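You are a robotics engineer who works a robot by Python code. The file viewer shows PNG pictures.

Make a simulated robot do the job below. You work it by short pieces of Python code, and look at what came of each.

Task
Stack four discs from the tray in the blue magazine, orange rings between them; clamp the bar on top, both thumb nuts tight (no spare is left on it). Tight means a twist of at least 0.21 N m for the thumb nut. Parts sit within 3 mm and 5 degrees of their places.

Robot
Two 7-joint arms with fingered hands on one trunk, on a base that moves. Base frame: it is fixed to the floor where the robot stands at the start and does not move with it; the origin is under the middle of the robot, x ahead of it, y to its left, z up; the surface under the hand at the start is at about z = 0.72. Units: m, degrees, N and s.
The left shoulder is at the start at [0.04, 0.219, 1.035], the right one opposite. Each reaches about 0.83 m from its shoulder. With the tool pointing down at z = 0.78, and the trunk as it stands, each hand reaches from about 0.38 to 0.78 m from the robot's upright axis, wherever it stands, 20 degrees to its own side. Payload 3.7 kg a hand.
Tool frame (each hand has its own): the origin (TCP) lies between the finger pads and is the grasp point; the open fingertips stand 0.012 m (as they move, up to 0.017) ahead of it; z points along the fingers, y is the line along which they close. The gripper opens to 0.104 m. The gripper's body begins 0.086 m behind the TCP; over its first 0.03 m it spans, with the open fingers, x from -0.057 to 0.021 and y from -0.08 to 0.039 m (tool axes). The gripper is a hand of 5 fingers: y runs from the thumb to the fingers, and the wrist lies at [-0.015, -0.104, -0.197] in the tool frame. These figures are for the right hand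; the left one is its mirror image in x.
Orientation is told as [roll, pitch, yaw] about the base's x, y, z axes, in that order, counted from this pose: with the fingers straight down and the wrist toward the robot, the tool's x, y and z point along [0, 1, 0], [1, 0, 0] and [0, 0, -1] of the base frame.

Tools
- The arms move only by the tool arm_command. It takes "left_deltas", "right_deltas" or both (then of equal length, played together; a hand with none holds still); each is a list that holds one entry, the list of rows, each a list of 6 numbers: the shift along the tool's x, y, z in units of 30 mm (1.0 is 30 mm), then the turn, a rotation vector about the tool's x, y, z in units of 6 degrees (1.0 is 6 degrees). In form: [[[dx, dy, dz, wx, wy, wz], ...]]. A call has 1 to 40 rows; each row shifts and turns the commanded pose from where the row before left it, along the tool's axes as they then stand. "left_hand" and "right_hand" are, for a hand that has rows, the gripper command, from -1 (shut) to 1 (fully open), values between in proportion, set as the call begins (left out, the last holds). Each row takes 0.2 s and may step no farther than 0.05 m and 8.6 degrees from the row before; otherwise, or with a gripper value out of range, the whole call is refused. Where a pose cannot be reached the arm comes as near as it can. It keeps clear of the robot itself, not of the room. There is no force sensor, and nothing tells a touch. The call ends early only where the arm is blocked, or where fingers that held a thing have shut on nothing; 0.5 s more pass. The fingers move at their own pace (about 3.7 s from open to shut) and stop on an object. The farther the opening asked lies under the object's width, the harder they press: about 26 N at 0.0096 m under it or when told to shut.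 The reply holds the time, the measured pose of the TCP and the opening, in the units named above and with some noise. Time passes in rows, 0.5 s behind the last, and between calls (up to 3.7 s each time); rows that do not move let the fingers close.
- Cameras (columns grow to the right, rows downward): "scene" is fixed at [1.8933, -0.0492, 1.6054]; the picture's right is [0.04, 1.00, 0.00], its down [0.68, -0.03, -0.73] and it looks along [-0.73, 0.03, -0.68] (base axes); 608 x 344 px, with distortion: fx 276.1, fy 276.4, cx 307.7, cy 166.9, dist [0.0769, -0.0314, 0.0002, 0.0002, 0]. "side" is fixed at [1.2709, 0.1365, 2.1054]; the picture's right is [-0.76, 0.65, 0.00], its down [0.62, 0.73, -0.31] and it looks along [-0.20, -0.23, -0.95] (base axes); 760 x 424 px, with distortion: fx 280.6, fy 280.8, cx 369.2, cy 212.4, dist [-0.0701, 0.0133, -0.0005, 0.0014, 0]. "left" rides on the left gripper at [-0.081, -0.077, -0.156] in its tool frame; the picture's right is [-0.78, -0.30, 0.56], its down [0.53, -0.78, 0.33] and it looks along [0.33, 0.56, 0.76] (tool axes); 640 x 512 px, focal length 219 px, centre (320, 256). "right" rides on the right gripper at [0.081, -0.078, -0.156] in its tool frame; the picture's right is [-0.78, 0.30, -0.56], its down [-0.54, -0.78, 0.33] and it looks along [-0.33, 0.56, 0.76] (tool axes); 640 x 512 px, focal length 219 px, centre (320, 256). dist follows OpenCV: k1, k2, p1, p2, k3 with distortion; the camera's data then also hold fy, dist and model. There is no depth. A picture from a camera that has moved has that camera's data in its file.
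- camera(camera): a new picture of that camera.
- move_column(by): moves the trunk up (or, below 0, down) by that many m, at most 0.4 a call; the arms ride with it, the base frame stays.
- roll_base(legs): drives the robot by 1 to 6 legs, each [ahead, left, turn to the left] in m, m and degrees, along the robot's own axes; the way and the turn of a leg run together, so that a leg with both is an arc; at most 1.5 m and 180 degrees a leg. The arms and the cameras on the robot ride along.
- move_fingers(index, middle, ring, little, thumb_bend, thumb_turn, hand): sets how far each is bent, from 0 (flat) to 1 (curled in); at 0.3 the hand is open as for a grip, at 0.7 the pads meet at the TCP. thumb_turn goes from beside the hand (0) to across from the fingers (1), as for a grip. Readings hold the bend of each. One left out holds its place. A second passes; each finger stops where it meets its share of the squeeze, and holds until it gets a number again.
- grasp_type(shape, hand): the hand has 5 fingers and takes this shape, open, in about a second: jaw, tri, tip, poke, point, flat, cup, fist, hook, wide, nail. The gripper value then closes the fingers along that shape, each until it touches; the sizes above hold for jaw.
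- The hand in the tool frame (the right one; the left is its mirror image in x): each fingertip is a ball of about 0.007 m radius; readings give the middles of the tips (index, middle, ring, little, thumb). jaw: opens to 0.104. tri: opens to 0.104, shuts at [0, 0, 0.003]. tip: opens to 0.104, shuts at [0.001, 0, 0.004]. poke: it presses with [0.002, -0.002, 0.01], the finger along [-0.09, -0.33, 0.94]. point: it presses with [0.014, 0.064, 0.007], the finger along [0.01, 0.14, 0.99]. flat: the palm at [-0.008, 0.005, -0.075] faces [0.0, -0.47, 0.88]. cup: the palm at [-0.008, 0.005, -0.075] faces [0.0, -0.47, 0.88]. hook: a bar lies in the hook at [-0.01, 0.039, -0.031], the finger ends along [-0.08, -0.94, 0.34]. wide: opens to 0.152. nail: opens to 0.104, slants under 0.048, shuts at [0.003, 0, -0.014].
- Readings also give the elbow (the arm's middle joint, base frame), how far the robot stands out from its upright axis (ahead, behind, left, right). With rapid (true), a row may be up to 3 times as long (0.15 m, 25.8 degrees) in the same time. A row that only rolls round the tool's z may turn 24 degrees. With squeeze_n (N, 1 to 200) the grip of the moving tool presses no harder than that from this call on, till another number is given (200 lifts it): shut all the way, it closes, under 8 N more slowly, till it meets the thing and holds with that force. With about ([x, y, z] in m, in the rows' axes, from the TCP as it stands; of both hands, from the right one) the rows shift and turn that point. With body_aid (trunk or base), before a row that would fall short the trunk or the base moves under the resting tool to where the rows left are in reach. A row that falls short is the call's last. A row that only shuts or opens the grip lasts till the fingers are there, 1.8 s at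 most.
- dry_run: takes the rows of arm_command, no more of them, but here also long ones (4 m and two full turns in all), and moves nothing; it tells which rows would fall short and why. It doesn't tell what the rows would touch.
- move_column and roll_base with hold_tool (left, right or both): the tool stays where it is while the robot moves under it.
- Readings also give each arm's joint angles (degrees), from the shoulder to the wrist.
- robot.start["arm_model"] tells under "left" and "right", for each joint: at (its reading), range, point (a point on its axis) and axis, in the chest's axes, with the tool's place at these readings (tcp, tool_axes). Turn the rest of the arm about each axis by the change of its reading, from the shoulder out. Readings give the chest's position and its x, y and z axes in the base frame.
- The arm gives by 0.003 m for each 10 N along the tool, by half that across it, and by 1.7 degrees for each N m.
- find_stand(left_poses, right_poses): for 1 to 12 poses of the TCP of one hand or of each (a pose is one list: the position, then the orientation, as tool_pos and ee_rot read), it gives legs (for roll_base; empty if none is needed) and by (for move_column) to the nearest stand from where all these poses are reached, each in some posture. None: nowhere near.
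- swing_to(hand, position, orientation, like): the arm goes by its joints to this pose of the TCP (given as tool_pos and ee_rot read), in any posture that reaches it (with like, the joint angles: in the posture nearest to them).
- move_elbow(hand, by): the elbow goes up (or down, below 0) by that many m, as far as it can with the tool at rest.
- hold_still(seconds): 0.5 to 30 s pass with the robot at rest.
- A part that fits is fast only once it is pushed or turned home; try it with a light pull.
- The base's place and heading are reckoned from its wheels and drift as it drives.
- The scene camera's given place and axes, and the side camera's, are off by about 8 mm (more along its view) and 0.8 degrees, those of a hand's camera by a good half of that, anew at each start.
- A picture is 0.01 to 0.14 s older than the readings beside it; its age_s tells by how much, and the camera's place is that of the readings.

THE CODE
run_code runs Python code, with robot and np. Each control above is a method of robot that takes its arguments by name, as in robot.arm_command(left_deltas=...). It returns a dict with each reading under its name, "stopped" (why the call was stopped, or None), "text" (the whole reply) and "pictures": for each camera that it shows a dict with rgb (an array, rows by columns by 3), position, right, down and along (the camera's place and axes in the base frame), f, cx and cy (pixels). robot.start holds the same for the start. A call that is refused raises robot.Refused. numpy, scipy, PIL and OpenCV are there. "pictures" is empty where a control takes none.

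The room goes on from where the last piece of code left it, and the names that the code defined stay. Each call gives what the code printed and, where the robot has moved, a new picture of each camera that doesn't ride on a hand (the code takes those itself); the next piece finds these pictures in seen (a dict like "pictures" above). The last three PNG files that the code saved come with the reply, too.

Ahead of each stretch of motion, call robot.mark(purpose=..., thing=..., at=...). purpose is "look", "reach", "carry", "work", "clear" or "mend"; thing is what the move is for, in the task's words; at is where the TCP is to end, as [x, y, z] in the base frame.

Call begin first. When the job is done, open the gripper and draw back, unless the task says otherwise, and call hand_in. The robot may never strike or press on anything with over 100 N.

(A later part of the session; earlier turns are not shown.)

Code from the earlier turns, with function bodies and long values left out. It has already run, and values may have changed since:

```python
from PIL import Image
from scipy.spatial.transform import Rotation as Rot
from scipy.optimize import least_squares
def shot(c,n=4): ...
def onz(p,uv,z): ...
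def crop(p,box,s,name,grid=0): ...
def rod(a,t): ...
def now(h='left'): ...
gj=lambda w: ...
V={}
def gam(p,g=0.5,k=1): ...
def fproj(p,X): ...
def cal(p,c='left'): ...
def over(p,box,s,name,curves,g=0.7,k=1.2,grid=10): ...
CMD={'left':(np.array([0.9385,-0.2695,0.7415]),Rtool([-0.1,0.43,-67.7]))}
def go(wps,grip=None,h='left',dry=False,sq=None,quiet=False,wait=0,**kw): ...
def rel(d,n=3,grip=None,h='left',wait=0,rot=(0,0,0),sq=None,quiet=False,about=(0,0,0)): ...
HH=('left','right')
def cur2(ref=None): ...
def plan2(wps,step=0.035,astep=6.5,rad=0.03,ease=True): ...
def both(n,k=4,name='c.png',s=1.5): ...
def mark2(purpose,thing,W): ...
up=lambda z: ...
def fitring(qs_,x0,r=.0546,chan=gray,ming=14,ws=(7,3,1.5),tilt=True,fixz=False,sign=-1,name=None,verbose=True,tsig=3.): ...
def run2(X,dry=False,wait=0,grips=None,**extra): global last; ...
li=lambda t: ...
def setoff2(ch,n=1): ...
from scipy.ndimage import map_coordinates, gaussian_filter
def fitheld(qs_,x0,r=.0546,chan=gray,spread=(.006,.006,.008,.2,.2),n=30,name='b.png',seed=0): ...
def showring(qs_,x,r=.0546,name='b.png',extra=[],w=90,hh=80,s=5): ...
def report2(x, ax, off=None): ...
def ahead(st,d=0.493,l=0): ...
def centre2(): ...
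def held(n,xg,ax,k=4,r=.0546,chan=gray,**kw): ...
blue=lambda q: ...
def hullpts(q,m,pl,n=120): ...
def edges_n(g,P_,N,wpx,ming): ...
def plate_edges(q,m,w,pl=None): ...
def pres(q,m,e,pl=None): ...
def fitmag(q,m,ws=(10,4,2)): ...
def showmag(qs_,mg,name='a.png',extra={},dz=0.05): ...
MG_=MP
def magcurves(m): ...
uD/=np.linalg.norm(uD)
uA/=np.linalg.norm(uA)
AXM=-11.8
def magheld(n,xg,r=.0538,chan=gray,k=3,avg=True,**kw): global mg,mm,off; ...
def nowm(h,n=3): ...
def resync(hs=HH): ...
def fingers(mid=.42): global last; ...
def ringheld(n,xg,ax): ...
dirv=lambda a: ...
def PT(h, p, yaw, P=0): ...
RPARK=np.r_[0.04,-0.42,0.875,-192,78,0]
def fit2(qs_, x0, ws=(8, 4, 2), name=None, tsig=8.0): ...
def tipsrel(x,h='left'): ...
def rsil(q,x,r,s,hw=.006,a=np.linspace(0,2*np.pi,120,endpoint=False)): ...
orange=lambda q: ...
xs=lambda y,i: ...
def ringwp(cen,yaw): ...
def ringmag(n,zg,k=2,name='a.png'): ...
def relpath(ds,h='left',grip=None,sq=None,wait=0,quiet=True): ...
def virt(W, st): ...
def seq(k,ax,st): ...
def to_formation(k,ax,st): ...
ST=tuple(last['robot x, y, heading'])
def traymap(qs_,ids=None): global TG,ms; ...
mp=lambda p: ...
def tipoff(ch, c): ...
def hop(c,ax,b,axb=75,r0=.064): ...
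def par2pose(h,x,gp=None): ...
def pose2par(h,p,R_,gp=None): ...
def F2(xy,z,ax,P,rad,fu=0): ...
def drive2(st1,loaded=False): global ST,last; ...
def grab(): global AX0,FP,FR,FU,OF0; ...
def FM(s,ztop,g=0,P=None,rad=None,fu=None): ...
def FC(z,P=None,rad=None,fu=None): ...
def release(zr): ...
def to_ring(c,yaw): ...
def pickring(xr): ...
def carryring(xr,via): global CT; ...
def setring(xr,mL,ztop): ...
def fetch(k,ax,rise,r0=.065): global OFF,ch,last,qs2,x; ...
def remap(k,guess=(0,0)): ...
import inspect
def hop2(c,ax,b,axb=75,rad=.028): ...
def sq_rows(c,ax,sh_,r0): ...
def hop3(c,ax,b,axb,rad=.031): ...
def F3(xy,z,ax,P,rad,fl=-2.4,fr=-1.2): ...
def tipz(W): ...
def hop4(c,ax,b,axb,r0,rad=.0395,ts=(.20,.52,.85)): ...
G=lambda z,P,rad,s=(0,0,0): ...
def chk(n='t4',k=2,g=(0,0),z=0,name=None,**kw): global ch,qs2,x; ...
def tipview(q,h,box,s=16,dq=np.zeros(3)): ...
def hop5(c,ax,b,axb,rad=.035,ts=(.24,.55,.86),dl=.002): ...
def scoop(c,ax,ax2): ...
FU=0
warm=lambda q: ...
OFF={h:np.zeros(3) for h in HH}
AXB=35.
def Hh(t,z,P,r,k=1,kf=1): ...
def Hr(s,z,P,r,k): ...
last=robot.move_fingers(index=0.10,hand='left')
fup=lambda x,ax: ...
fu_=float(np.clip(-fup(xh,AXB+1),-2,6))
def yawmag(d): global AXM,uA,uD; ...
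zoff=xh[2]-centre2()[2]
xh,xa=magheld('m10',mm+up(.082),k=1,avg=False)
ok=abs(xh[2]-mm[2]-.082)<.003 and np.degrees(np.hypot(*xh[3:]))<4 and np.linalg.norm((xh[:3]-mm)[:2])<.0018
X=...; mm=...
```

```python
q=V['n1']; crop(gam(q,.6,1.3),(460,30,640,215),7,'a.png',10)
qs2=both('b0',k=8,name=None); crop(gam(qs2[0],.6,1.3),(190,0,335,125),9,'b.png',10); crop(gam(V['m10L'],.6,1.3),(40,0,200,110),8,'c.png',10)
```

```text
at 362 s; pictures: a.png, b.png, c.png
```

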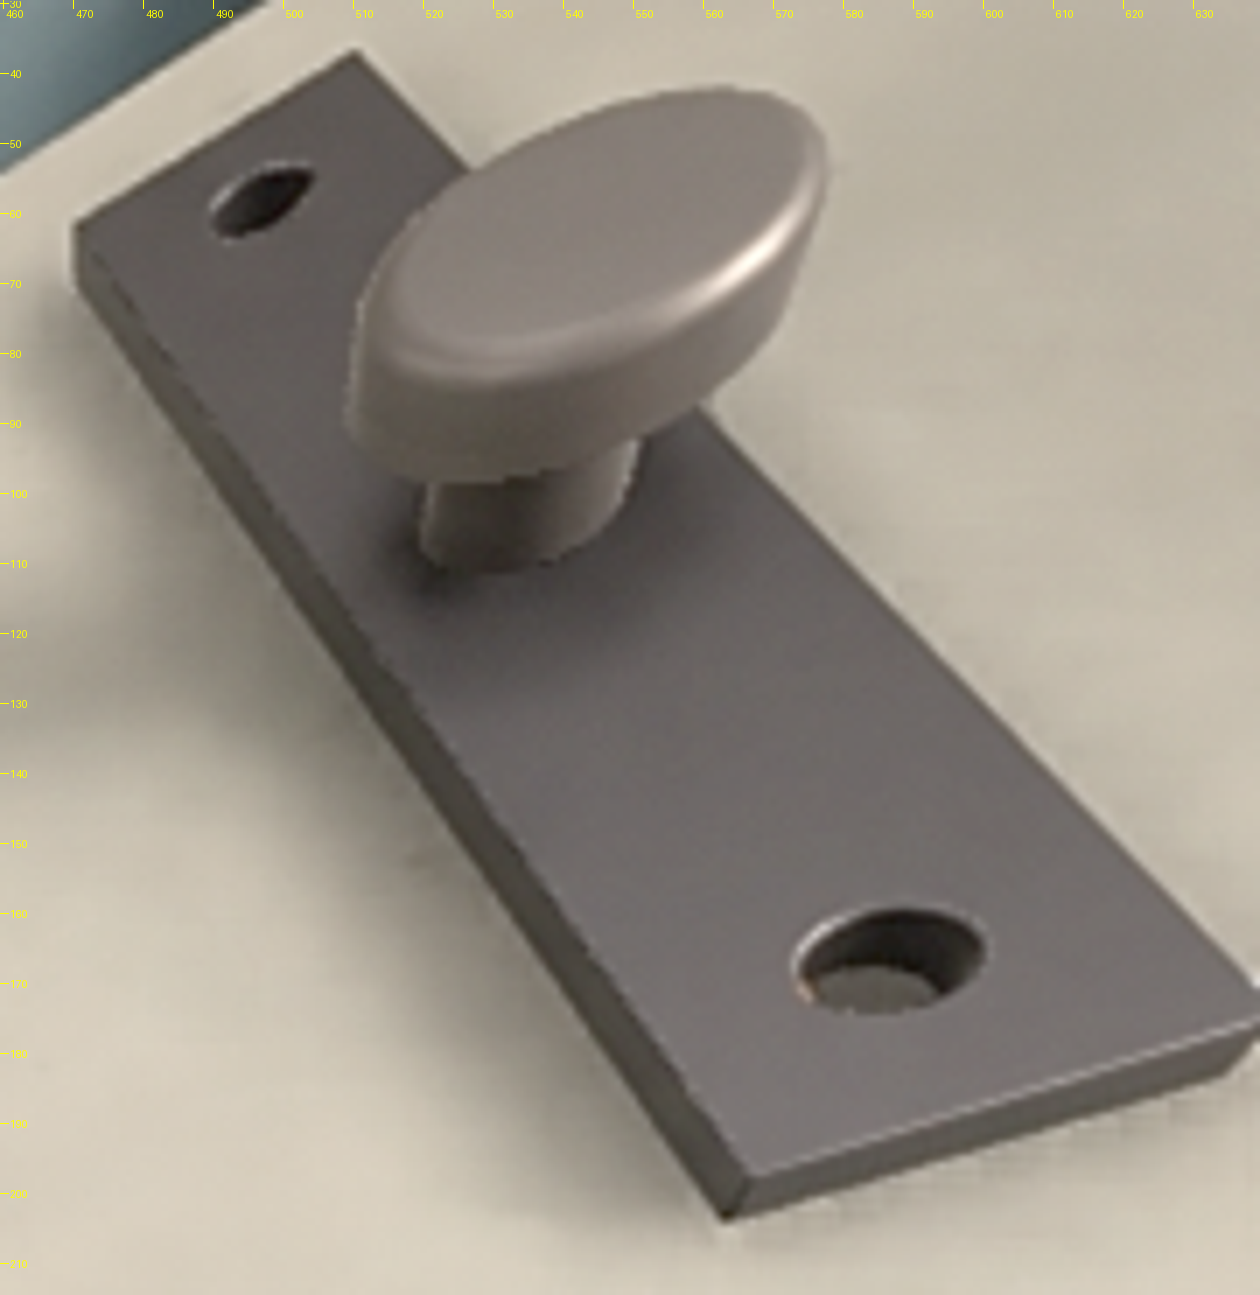

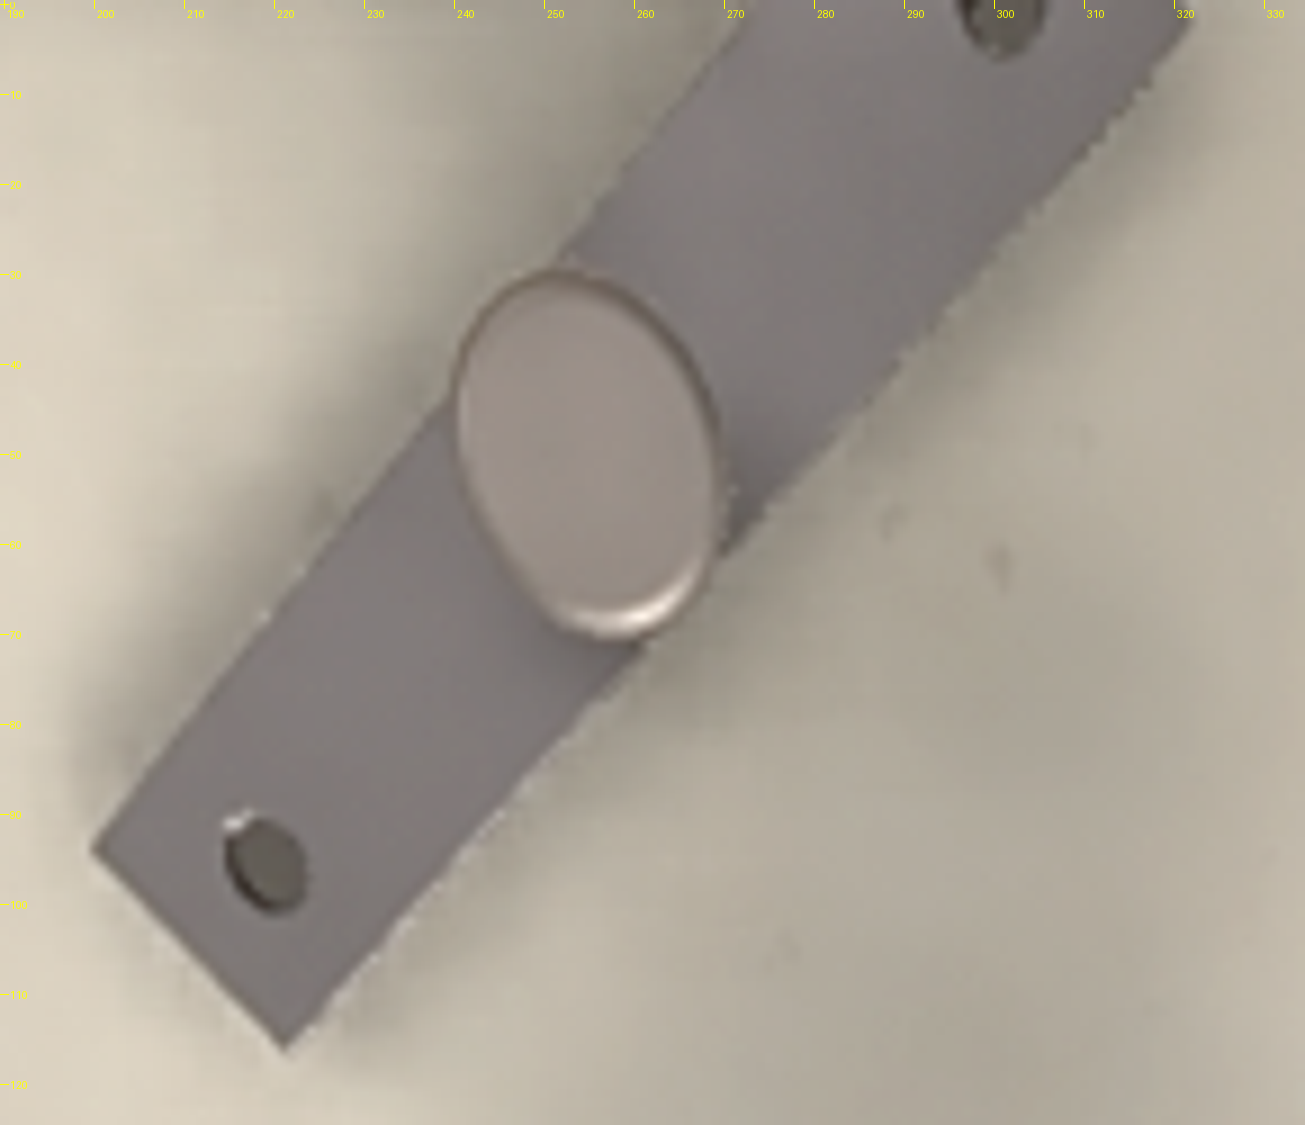

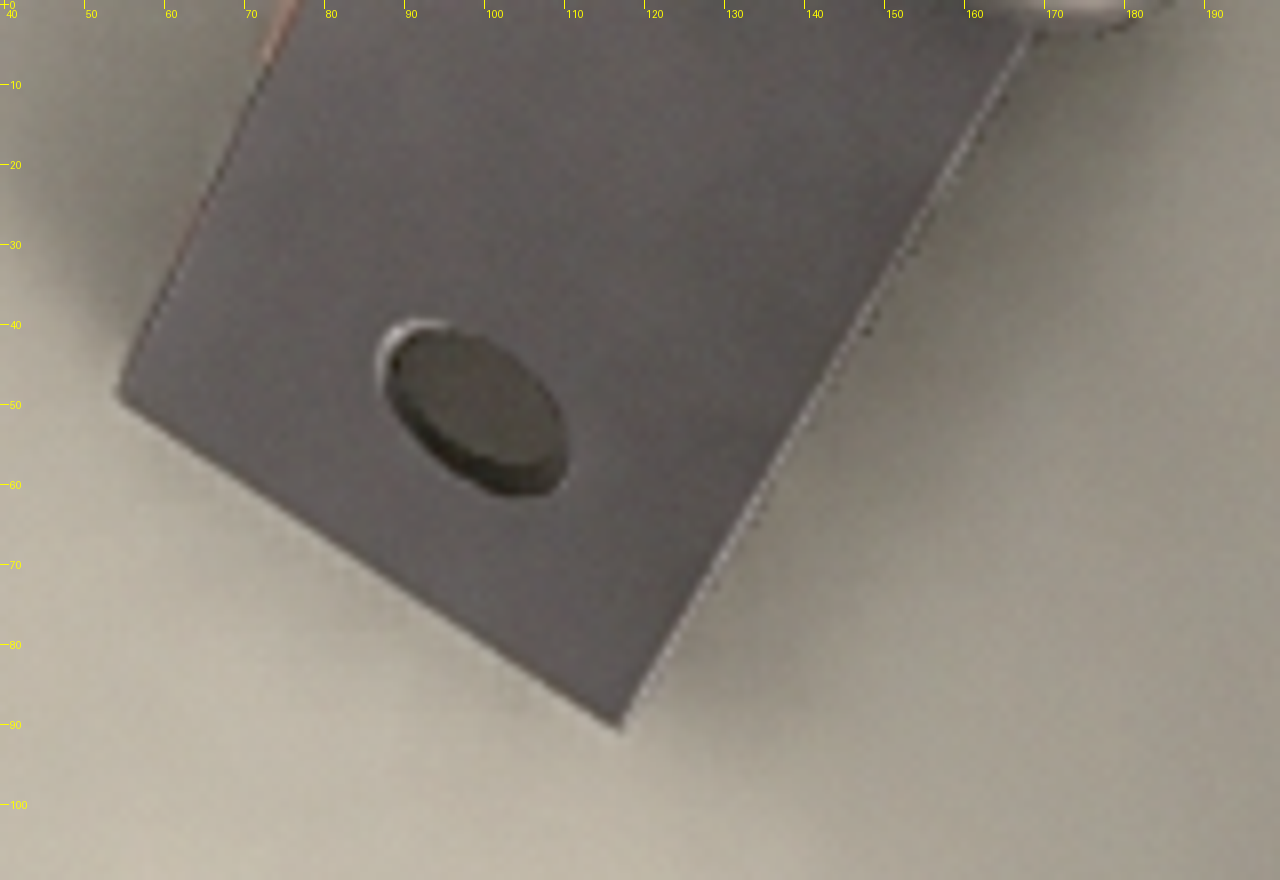

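```python
px=lambda P_,box,s:np.array(P_,float)/s+box-.5
q=V['n1']; P1=lambda *a:px(a,(460,30),7)
def barR(x): return Rot.from_rotvec([x[4],x[5],0]).as_matrix()@rod(np.array([0,0,1.]),x[3])   # bar x axis: toward the far hole
def barpts(x,L_): return x[:3]+np.atleast_2d(L_)@barR(x).T
HS=.059
def res_(v):
    x=np.r_[v[:4],0,0]; L,W_,T=v[4:]
    M=[(L,W_,0),(L,-W_,0),(-L,W_,0),(L,W_,-T),(-L,W_,-T),(-L,-W_,-T),(HS,0,0),(-HS,0,0)]
    return (fproj(q,barpts(x,M))-P1((72,226),(356,48),(748,1181),(74,285),(727,1222),(1226,1072),(261,201),(889,961))).ravel()
s_=least_squares(res_,[.435,-.565,.729,np.radians(-101),.075,.016,.008],x_scale=.001); v=s_.x; print(v,np.degrees(v[3]),s_.fun.round(1)); xb=np.r_[v[:4],0,0]
def cfit(pts,cen,z0=None):
    f=lambda w:np.array([np.linalg.norm((np.ravel(onz(q,p,v[2]+(w[1] if z0 is None else z0)))-cen)[:2])-w[0] for p in P1(*pts)])
    s=least_squares(f,[.01,.02],x_scale=.001); return (s.x*1e3).round(2),(s.fun*1e3).round(2)
print('hole',cfit([(795,975),(986,950),(900,907),(870,1015)],barpts(xb,[-HS,0,0])[0],0))
print('knob bottom',cfit([(480,483),(345,415),(700,398),(775,325),(600,455)],xb[:3]))
print('knob top',cfit([(730,86),(828,165),(560,122),(470,172),(480,375),(700,308)],xb[:3]))
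print('stem',cfit([(420,535),(500,573),(620,510)],xb[:3],0))
BL,BW,BT=v[4:]
q=qs2[0]; P2=lambda *a:px(a,(190,0),9)
s_=least_squares(lambda x:(fproj(q,barpts(np.r_[x,0,0],[(-BL,BW,0),(-BL,-BW,0),(-HS,0,0),(HS,0,0),(0,0,.026)]))-P2((88,848),(285,1052),(265,864),(1002,3),(590,455))).ravel(),v[:4],x_scale=.001); print(s_.x,np.degrees(s_.x[3]),s_.fun.round(1)); xb=np.r_[s_.x,0,0]
```

```text
[ 0.4394 -0.5656  0.7275 -1.7682  0.0733  0.0138  0.0072] -101.31048097551181 [ 0.  -0.2  0.   0.2  0.4 -0.5 -0.  -0.3 -0.5  0.2  0.2  0.1 -0.1  0.2 -0.1  0.2]
hole (array([ 4.92, 20.  ]), array([ 0.01,  0.02,  0.14, -0.17]))
knob bottom (array([13.77, 17.3 ]), array([ 0.16,  0.3 , -0.36, -0.21,  0.1 ]))
knob top (array([13.52, 27.08]), array([-0.06, -0.15,  0.13, -0.  , -0.06,  0.15]))
stem (array([ 6.91, 20.  ]), array([ 0.24, -0.48,  0.24]))
[ 0.4384 -0.5657  0.7271 -1.7721] -101.53113096436572 [-0.1 -0.6  0.2 -0.  -0.1 -0.  -0.1 -0.5  0.   1.1]
at 362 s; pictures: none, as the robot has not moved
```

```python
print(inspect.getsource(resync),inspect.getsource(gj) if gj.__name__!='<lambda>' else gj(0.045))
resync(); OFF={h:np.zeros(3) for h in HH}; mm[2]=.7360
RP2=np.array([0.06,-0.42,0.80,RPARK[3],92,0]); print(RPARK)
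YB=np.degrees(xb[3])+13; kn=xb[:3]+up(.0272)
Wl=PT('left',kn-.0025*dirv(YB+90)+up(.030),YB); cu=cur2(np.r_[0,0,0,-10,0,0,RPARK])
w=cu[:6]+(Wl-cu[:6])*np.r_[.97,.97,.45,.9,.93,1]
X=plan2([np.r_[w,RP2],np.r_[Wl,RP2]],astep=7.8,step=.036,rad=.04)
YM=np.degrees(np.arctan2(-uA[1],-uA[0]))+13; print(YB,YM)
run2([X[len(X)//2],X[-1],np.r_[PT('left',kn+up(.13),YB),RP2],np.r_[PT('left',mm+up(.14),YM),RP2],np.r_[PT('left',mm+up(.098),YM),RP2]],dry=True)
for x_ in X[::2]: print(par2pose('left',x_[:6])[0].round(3),x_[6:9].round(3))
if run2(X,dry=True):
    mark2('reach','bar',X[-1]); last=robot.grasp_type(shape='tri',hand='left')
    run2(X,grips={'left':gj(0.042)},squeeze_n=200); print(last['left_fingertips'],last['left_gripper_width'])
    qs2=both('b1',k=4)
```

```text
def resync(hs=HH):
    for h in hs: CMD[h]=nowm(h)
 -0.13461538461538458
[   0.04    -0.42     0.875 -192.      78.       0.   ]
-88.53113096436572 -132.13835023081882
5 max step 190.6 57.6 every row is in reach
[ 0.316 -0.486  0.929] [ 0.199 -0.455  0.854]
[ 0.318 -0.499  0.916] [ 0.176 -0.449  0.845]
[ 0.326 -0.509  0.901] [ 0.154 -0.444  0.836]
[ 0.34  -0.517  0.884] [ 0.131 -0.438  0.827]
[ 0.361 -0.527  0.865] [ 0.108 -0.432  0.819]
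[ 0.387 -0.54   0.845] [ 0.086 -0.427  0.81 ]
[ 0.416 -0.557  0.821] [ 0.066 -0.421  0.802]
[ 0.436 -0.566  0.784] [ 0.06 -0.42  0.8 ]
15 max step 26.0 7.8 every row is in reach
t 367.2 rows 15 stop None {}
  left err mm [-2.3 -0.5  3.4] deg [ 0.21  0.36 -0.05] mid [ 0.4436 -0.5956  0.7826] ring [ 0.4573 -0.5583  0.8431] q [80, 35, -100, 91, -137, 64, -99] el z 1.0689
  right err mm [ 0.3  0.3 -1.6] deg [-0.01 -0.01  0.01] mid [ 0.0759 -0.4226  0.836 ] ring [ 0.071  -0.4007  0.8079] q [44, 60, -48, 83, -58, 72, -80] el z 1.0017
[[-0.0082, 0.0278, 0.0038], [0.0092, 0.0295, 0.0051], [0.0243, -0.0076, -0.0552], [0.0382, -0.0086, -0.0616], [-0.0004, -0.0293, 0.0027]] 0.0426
at 367 s; pictures: scene, side, c.png
```

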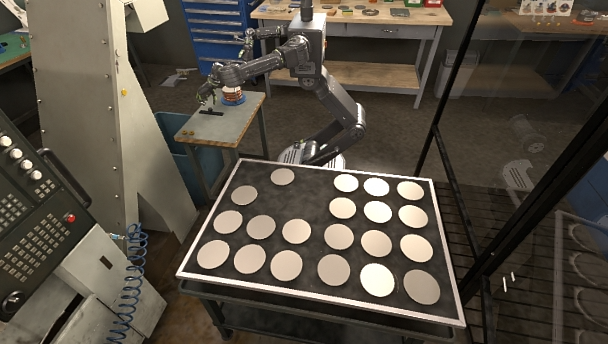

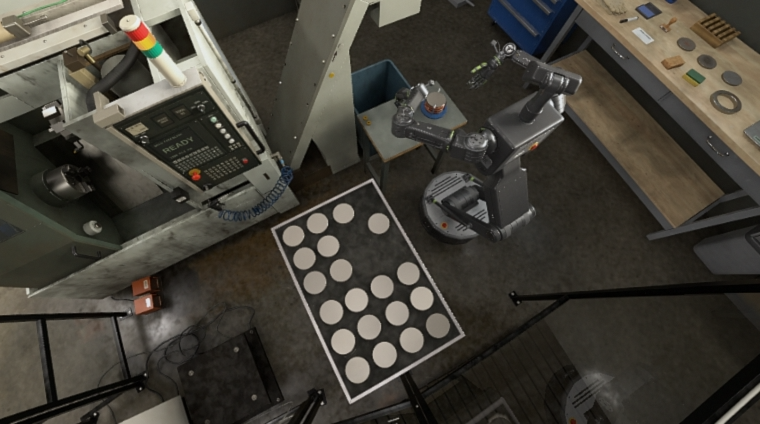

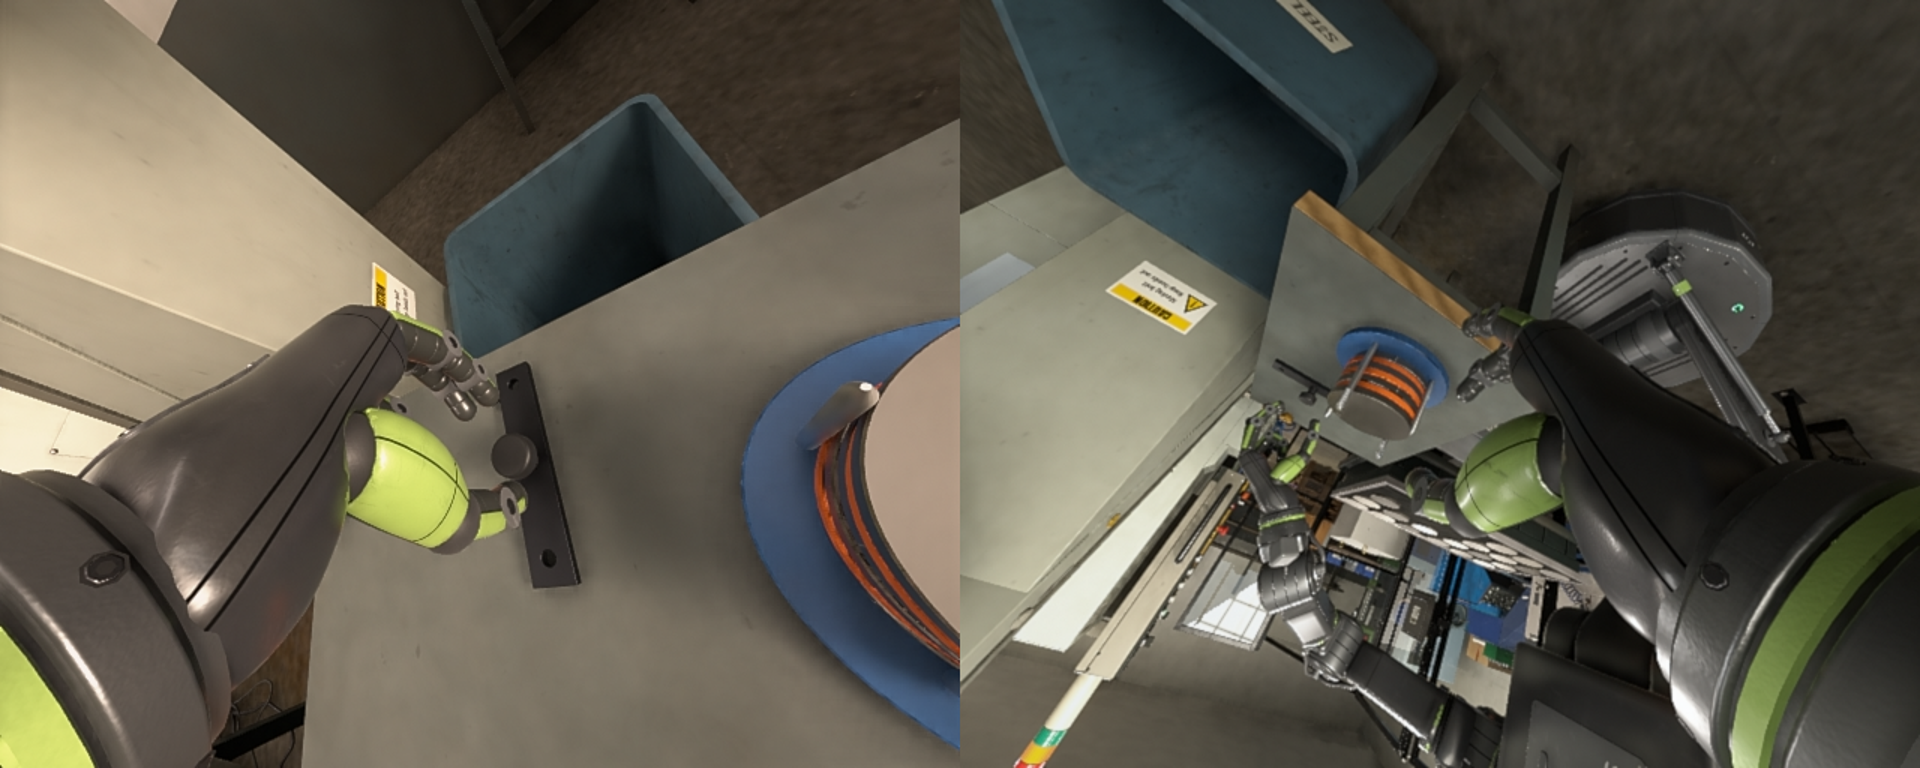

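```python
from scipy.spatial import ConvexHull
import cv2
BOX=np.array([(a*BL,b_*BW,-t*BT) for a in(-1,1) for b_ in(-1,1) for t in(0,1)])
A36=np.linspace(0,2*np.pi,48,endpoint=False); cir=lambda r,z,x0=0,A=A36:np.c_[x0+r*np.cos(A),r*np.sin(A),np.full(len(A),z)]
KNOB=np.vstack([cir(.01375,.0173),cir(.01375,.0255),cir(.0132,.0268),cir(.012,.0273)])
def sil(q,x,L_,step=2.):
    uv=fproj(q,barpts(x,L_)); H=ConvexHull(uv).vertices; P_=[];N=[]
    for a,b_ in zip(H,np.roll(H,-1)):
        d=uv[b_]-uv[a]; l=np.linalg.norm(d); n=max(1,int(l/step))
        for t in (np.arange(n)+.5)/n:
            if l<4 or 1.2<t*l<l-1.2: P_.append(L_[a]+(L_[b_]-L_[a])*t); N.append(np.array([d[1],-d[0]])/l)
    return np.array(P_),np.array(N),uv[H].astype(np.float32)
def handmask(q):
    im=q['rgb'].astype(float); g=(im[...,1]>im[...,0]*.98)&(im[...,1]>im[...,2]*1.35)&(im[...,1]>60)
    m=cv2.dilate(g.astype(np.uint8),np.ones((7,7),np.uint8))
    for pl in q.get('mask',[]): cv2.fillPoly(m,[np.int32(pl)],1)
    return m>0
def fitbar(qs_,x,ws=(6,3,1.5),free=range(6),ming=14,prior=None):
    x=np.array(x,float); free=list(free)
    for w in ws:
        E=[]
        for q in qs_:
            g=-gaussian_filter(gam(q,.6).astype(float).mean(2),.5); hm=handmask(q)
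            Pb,Nb,hb=sil(q,x,BOX); Pk,Nk,hk=sil(q,x,KNOB); out=lambda P_,h:np.array([cv2.pointPolygonTest(h,tuple(map(float,p)),True)<-2 for p in fproj(q,barpts(x,P_))])
            kb,kk=out(Pb,hk),out(Pk,hb); P_=np.vstack([Pb[kb],Pk[kk]]); N=np.vstack([Nb[kb],Nk[kk]]); uv=fproj(q,barpts(x,P_))
            e=edges_n(g,uv,N,w,ming); e=e[~hm[e[:,2].round().astype(int),e[:,1].round().astype(int)]]; E.append((q,P_[e[:,0].astype(int)],e))
        def f(v):
            y=x.copy(); y[free]=v; r=[((fproj(q,barpts(y,P_))-e[:,1:3])*e[:,3:5]).sum(1) for q,P_,e in E]
            return np.concatenate(r+([prior(y)] if prior else []))
        s_=least_squares(f,x[free],x_scale=np.array([.001]*3+[.02]*3)[free],loss='cauchy',f_scale=max(.3,w/5)); x[free]=s_.x
    print('   bar',x[:3],np.degrees(x[3:]).round(1),[len(e[2]) for e in E],'med',np.median(abs(s_.fun)).round(2)); return x
def showbar(q,x,name='a.png',extra=[],s=6,g=.6,pad=14):
    uv=fproj(q,barpts(x,np.vstack([BOX,KNOB]))); b0=uv.min(0).astype(int)-pad; b1=uv.max(0).astype(int)+pad
    over(q,(*b0,*b1),s,name,[(barpts(x,sil(q,x,BOX,3)[0]),'red'),(barpts(x,sil(q,x,KNOB)[0][::2]),'red'),(barpts(x,cir(.0048,0,HS)[::4]),'cyan'),(barpts(x,cir(.0048,0,-HS)[::4]),'cyan')]+extra,g=g,k=1.2)
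def bartool(x):
    p,R_=now('left'); print('   knob(21mm) in tool',(R_.T@(barpts(x,[0,0,.021])[0]-p)*1e3).round(1),'tips in bar',(((p+np.array(last['left_fingertips'])[[0,1,4]]@R_.T)-x[:3])@barR(x)*1e3).round(1).tolist())
q=qs2[0]; xb=fitbar([q],xb,free=range(4)); xb6=fitbar([q],xb); showbar(q,xb); bartool(xb)
```

```text
bar [ 0.4387 -0.5668  0.7296] [-101.2    0.     0. ] [153] med 0.06
   bar [ 0.4387 -0.5668  0.7297] [-101.1    0.3    0. ] [152] med 0.05
   knob(21mm) in tool [ 4.9  0.8 37.1] tips in bar [[29.4, -7.0, 54.2], [27.2, 10.4, 53.0], [-28.0, -12.0, 55.5]]
at 367 s; pictures: a.png
```

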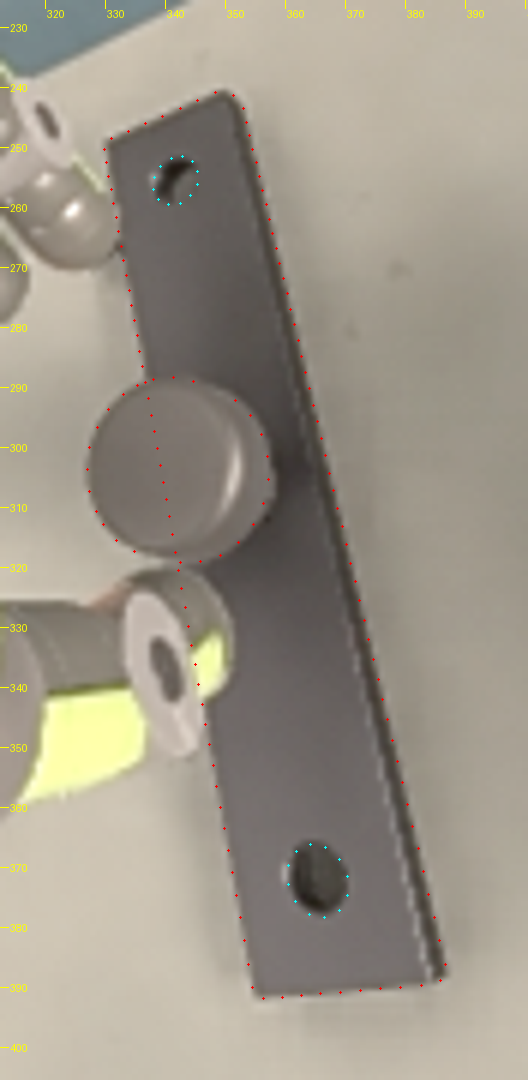

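```python
p,R_=now('left'); d=R_@(R_.T@(barpts(xb,[0,0,.021])[0]-p)-[.0003,-.0008,.0035]); print(d)
robot.mark(purpose='reach',thing='bar',at=[float(v) for v in p+d])
relpath([d*[.7,.7,.3],d*[1,1,.72],d])
q=cal(shot('left',2)); xb=fitbar([q],xb,free=range(4)); bartool(xb)
p,R_=now('left'); d=R_@(R_.T@(barpts(xb,[0,0,.021])[0]-p)-[.0003,-.0008,.0035]); print(d)
if np.linalg.norm(d)<.005:
    relpath([d*.8],grip=-1,sq=14,wait=4); print(last['time'],last['left_fingertips'])
    q=cal(shot('left',2)); xb=fitbar([q],xb); bartool(xb); showbar(q,xb,pad=25)
```

```text
[ 0.0048 -0.0013 -0.0336]
  !! left joints allow a turn about the tool's z of [40.0, -100.0]
  rows 3 err mm [ 0.3 -1.3  1.8] deg(tool) [ 0.15  0.27 -0.16] w 0.0426
   bar [ 0.4386 -0.567   0.7288] [-101.1    0.     0. ] [164] med 0.07
   knob(21mm) in tool [-2.5 -1.5  2.7] tips in bar [[29.8, 0.9, 19.8], [27.6, 18.2, 18.5], [-27.6, -4.1, 21.0]]
[-0.0028  0.0006  0.0008]
  !! left joints allow a turn about the tool's z of [40.0, -100.0]
  rows 5 err mm [ 1.6 -0.6  2.2] deg(tool) [ 0.23  0.38 -0.08] w 0.0198
369.7 [[-0.0084, 0.0173, 0.0045], [0.0085, 0.0157, 0.0029], [0.0258, -0.0067, -0.0588], [0.0358, -0.0082, -0.0658], [-0.0001, -0.0187, 0.0026]]
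   bar [ 0.4399 -0.5668  0.7286] [-101.1    0.1   -0.1] [151] med 0.06
   knob(21mm) in tool [-0.3 -0.4  3.9] tips in bar [[19.1, -4.0, 20.3], [13.8, 12.1, 22.0], [-17.9, -3.8, 22.4]]
at 370 s; pictures: scene, side, a.png
```

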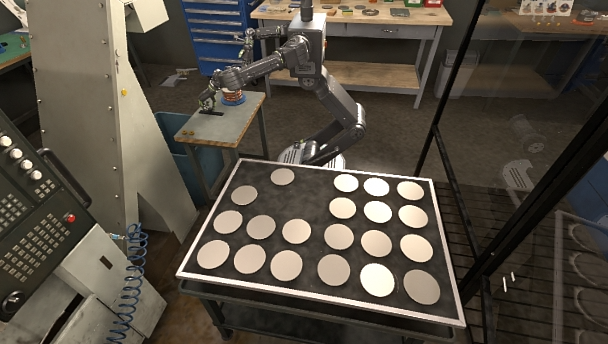

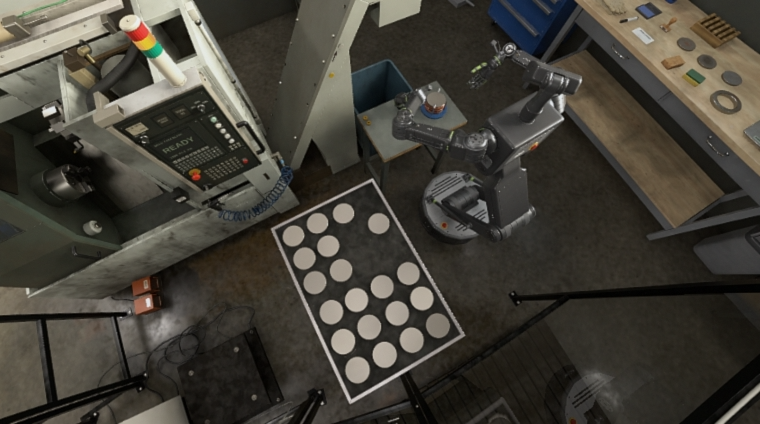

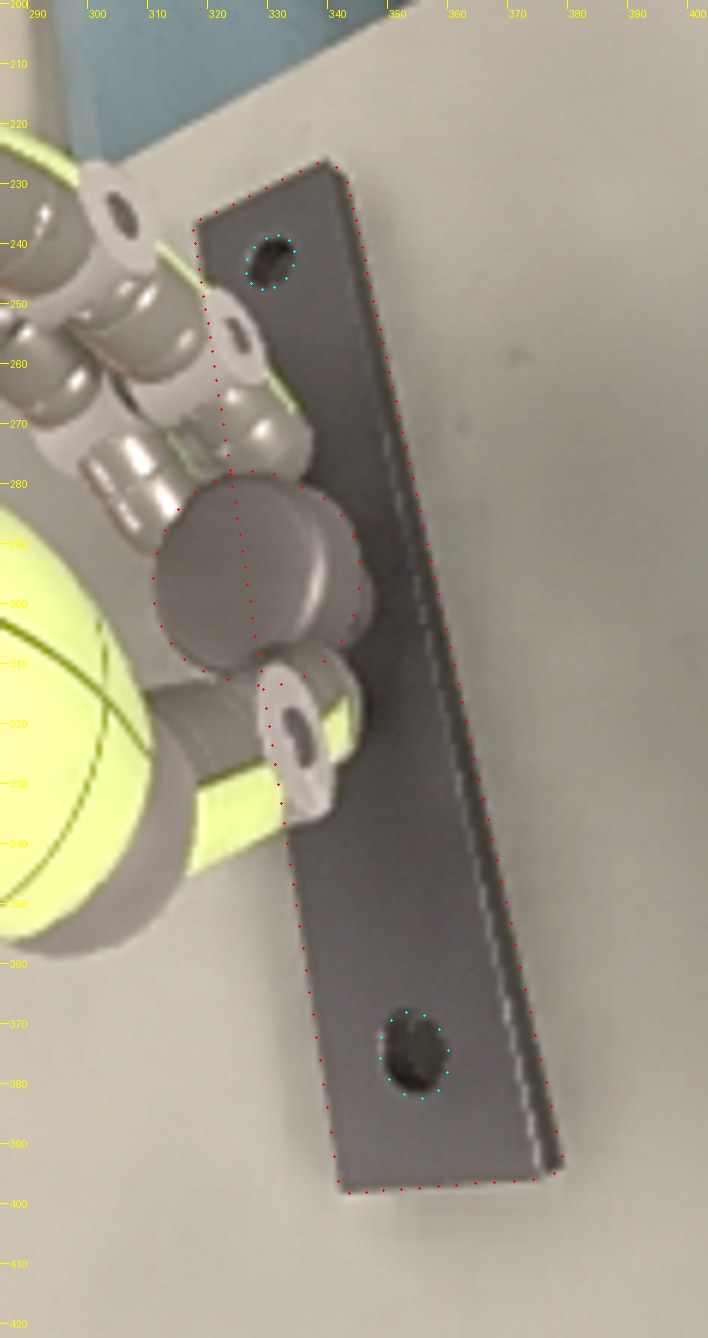

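```python
def hold_in_tool(x):
    global BP,BR
    p,R_=now('left'); BP=R_.T@(x[:3]-p); BR=R_.T@barR(x)
def barguess():
    p,R_=now('left'); Rb=R_@BR; n=Rb[:,2]; t=np.cross([0,0,1.],n); t=t/max(np.linalg.norm(t),1e-9)*np.arccos(n[2]); R0=Rot.from_rotvec(t).as_matrix().T@Rb
    return np.r_[p+R_@BP,np.arctan2(R0[1,0],R0[0,0]),t[:2]]
HM=[[(270,215),(310,222),(328,246),(340,268),(340,282),(316,292),(312,305),(346,304),(348,330),(338,345),(316,362),(270,362)]]
def barshot(k=2):
    q=cal(shot('left',k)); q['mask']=HM; x=fitbar([q],barguess()); hold_in_tool(x); bartool(x); return q,x
hold_in_tool(xb); tgt=mm+.035*uD+up(.112+.025)
robot.mark(purpose='carry',thing='bar',at=[float(v) for v in mm+up(.096)])
rel([0,0,.02],n=3,quiet=True); q,xb=barshot(1)
if xb[2]>.742 and np.degrees(np.hypot(*xb[4:]))<6:
    p=CMD['left'][0]; go([np.r_[p[:2]+[-.005,.003],.872,YB-12],np.r_[tgt,YM]],rad=.04,step=.035,quiet=True)
    q,xb=barshot(3); qR=cal(shot('right',3),'right'); mL=fitmag(q,mm,ws=(9,4,2)); mR=fitmag(qR,mm,ws=(6,3,2)); V['b2L'],V['b2R']=q,qR
    over(q,(290,215,520,500),5,'a.png',[(mL+MG_[k]+cir(.004,0)[::3],'lime') for k in MG_]+[(barpts(xb,sil(q,xb,BOX,3)[0]),'red')],g=.8,k=1.1)
    over(qR,(205,205,335,335),9,'b.png',[(mR+MG_[k]+cir(.004,0)[::3],'lime') for k in MG_]+[(barpts(xb,sil(qR,xb,BOX,3)[0])+mR-mL,'red')],g=.8,k=1.1)
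```

```text
!! left joints allow a turn about the tool's z of [40.0, -100.0]
  rows 3 err mm [ 0.7 -1.   1.1] deg(tool) [ 0.29  0.32 -0.06] w 0.0188
   bar [ 0.4389 -0.5666  0.7466] [-102.1    0.9   -0.2] [127] med 0.06
   knob(21mm) in tool [-0.4 -0.7  4.9] tips in bar [[18.5, -4.5, 21.2], [14.1, 13.6, 21.6], [-17.6, -4.0, 23.1]]
  !! left joints allow a turn about the tool's z of [20.0, -150.0]
  rows 10 err mm [ 0.4 -2.8  4. ] deg(tool) [ 0.11 -0.   -0.02] w 0.0188
   bar [ 0.296  -0.4968  0.8522] [-146.2    2.     0.1] [119] med 0.06
   knob(21mm) in tool [-0.5 -0.5  3.9] tips in bar [[18.3, -4.3, 20.1], [13.8, 13.7, 21.0], [-17.7, -4.1, 21.8]]
   mag [ 0.2769 -0.4652  0.7372] 73 0.15
   mag [ 0.2759 -0.4675  0.7353] 82 0.15
at 373 s; pictures: scene, side, a.png, b.png
```

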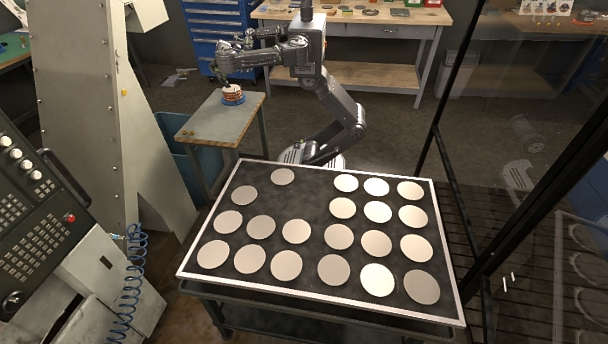

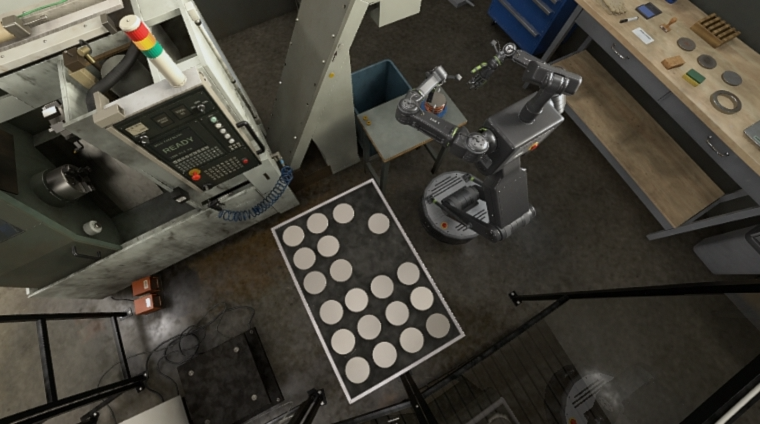

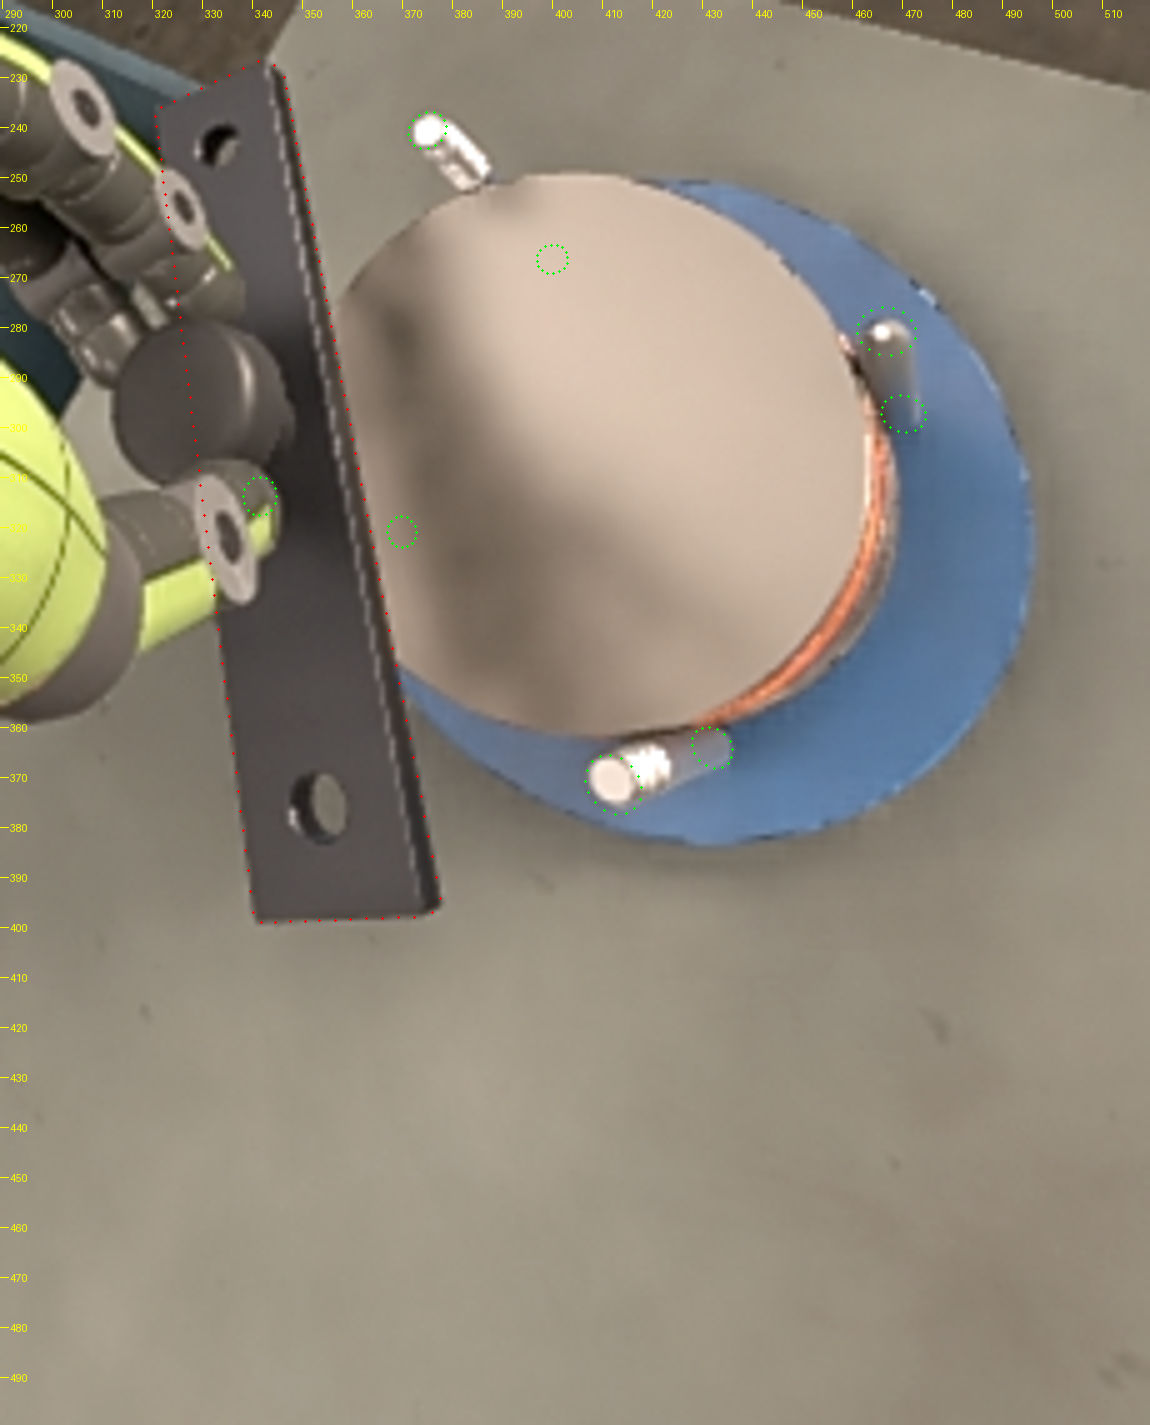

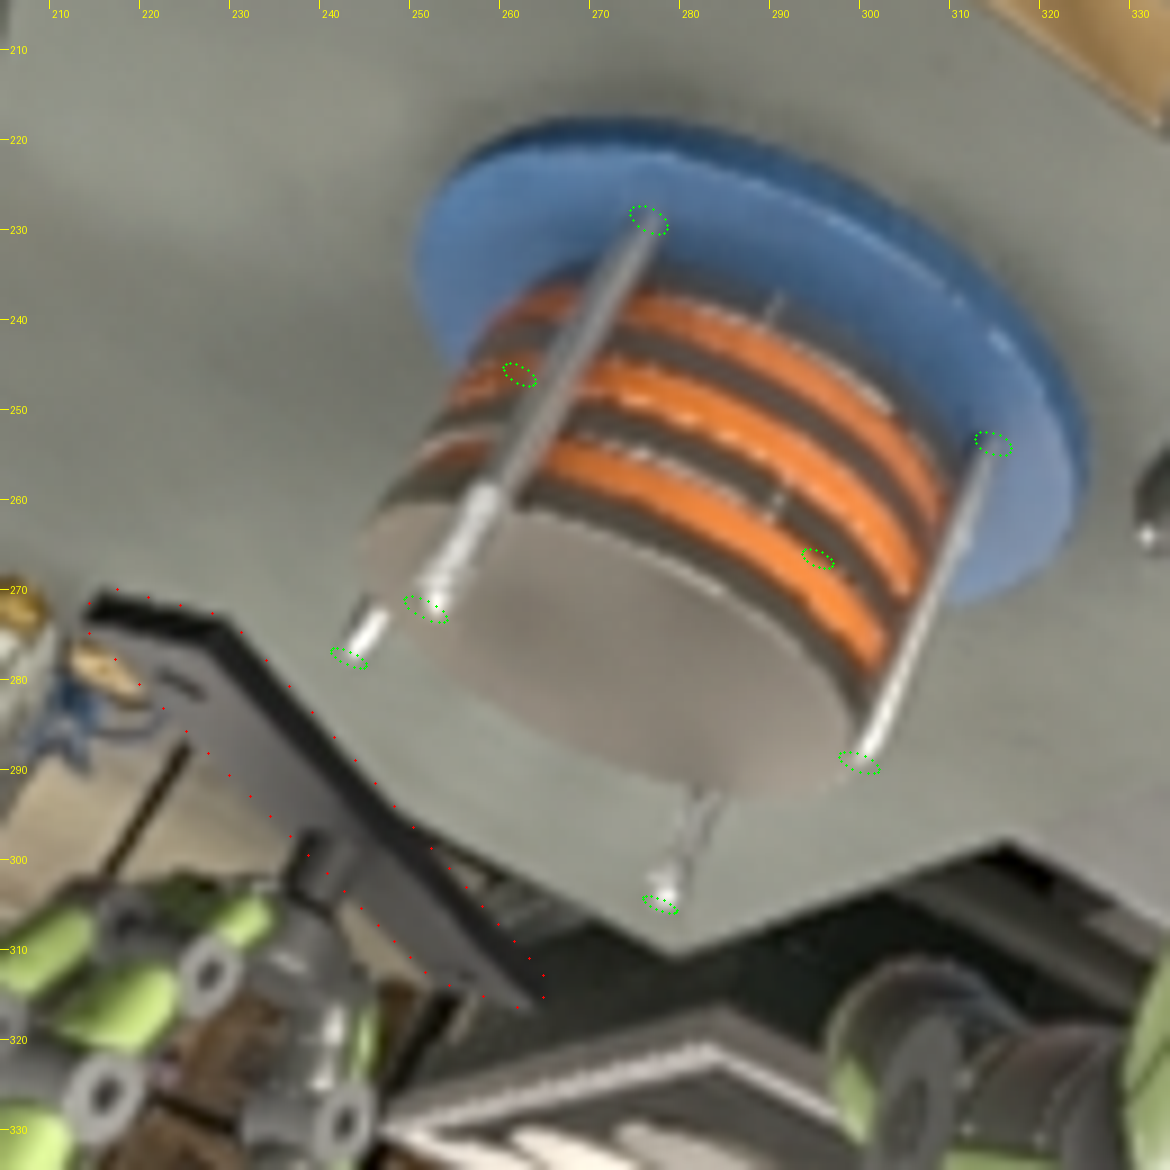

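```python
q=cal(shot('left',10)); q['mask']=HM; qR=cal(shot('right',12),'right'); xb=fitbar([q],xb); mL=fitmag(q,mm,ws=(4,2)); mR=fitmag(qR,mm,ws=(6,3,2)); V['b2L'],V['b2R']=q,qR
ims=[np.array(crop(gam(q,1.8,1),b_,24,'a.png',5)) for b_ in((365,232,395,257),(400,357,430,382))]+[np.array(crop(gam(qR,1.5,1),b_,24,'a.png',5)) for b_ in((238,255,268,280),(264,286,294,311))]
Image.fromarray(np.vstack([np.hstack(ims[:2]),np.hstack(ims[2:])])).save('a.png')
def studs(q,uB_,uA_):
    s_=least_squares(lambda x:(fproj(q,barpts(np.r_[x,0,0],[(HS,0,0),(-HS,0,0)]))-[uB_,uA_]).ravel(),np.r_[mm+up(.09),np.radians(-145)],x_scale=.001); return s_.x
S=studs(q,(375.3,240.7),(411.7,370.5)); print(S,np.degrees(S[3]),(S[:3]-mL)*1e3)
xd=fitring([q],mL+up(.064),r=.0538,chan=warm,ws=(3,2,1.5),tilt=False); print((xd[:3]-mL)*1e3)
```

```text
bar [ 0.2963 -0.4968  0.8516] [-146.4    0.3   -0.4] [119] med 0.06
   mag [ 0.2769 -0.4652  0.7371] 73 0.13
   mag [ 0.2759 -0.4675  0.7353] 82 0.12
[ 0.2769 -0.4659  0.8261 -2.5372] -145.37315854217067 [-0.0458 -0.772  89.0301]
   ring fit [ 0.2769 -0.4663  0.8021] tilt [ 0. -0.] inliers [71]
[-0.028  -1.1734 64.9627]
at 373 s; pictures: a.png
```

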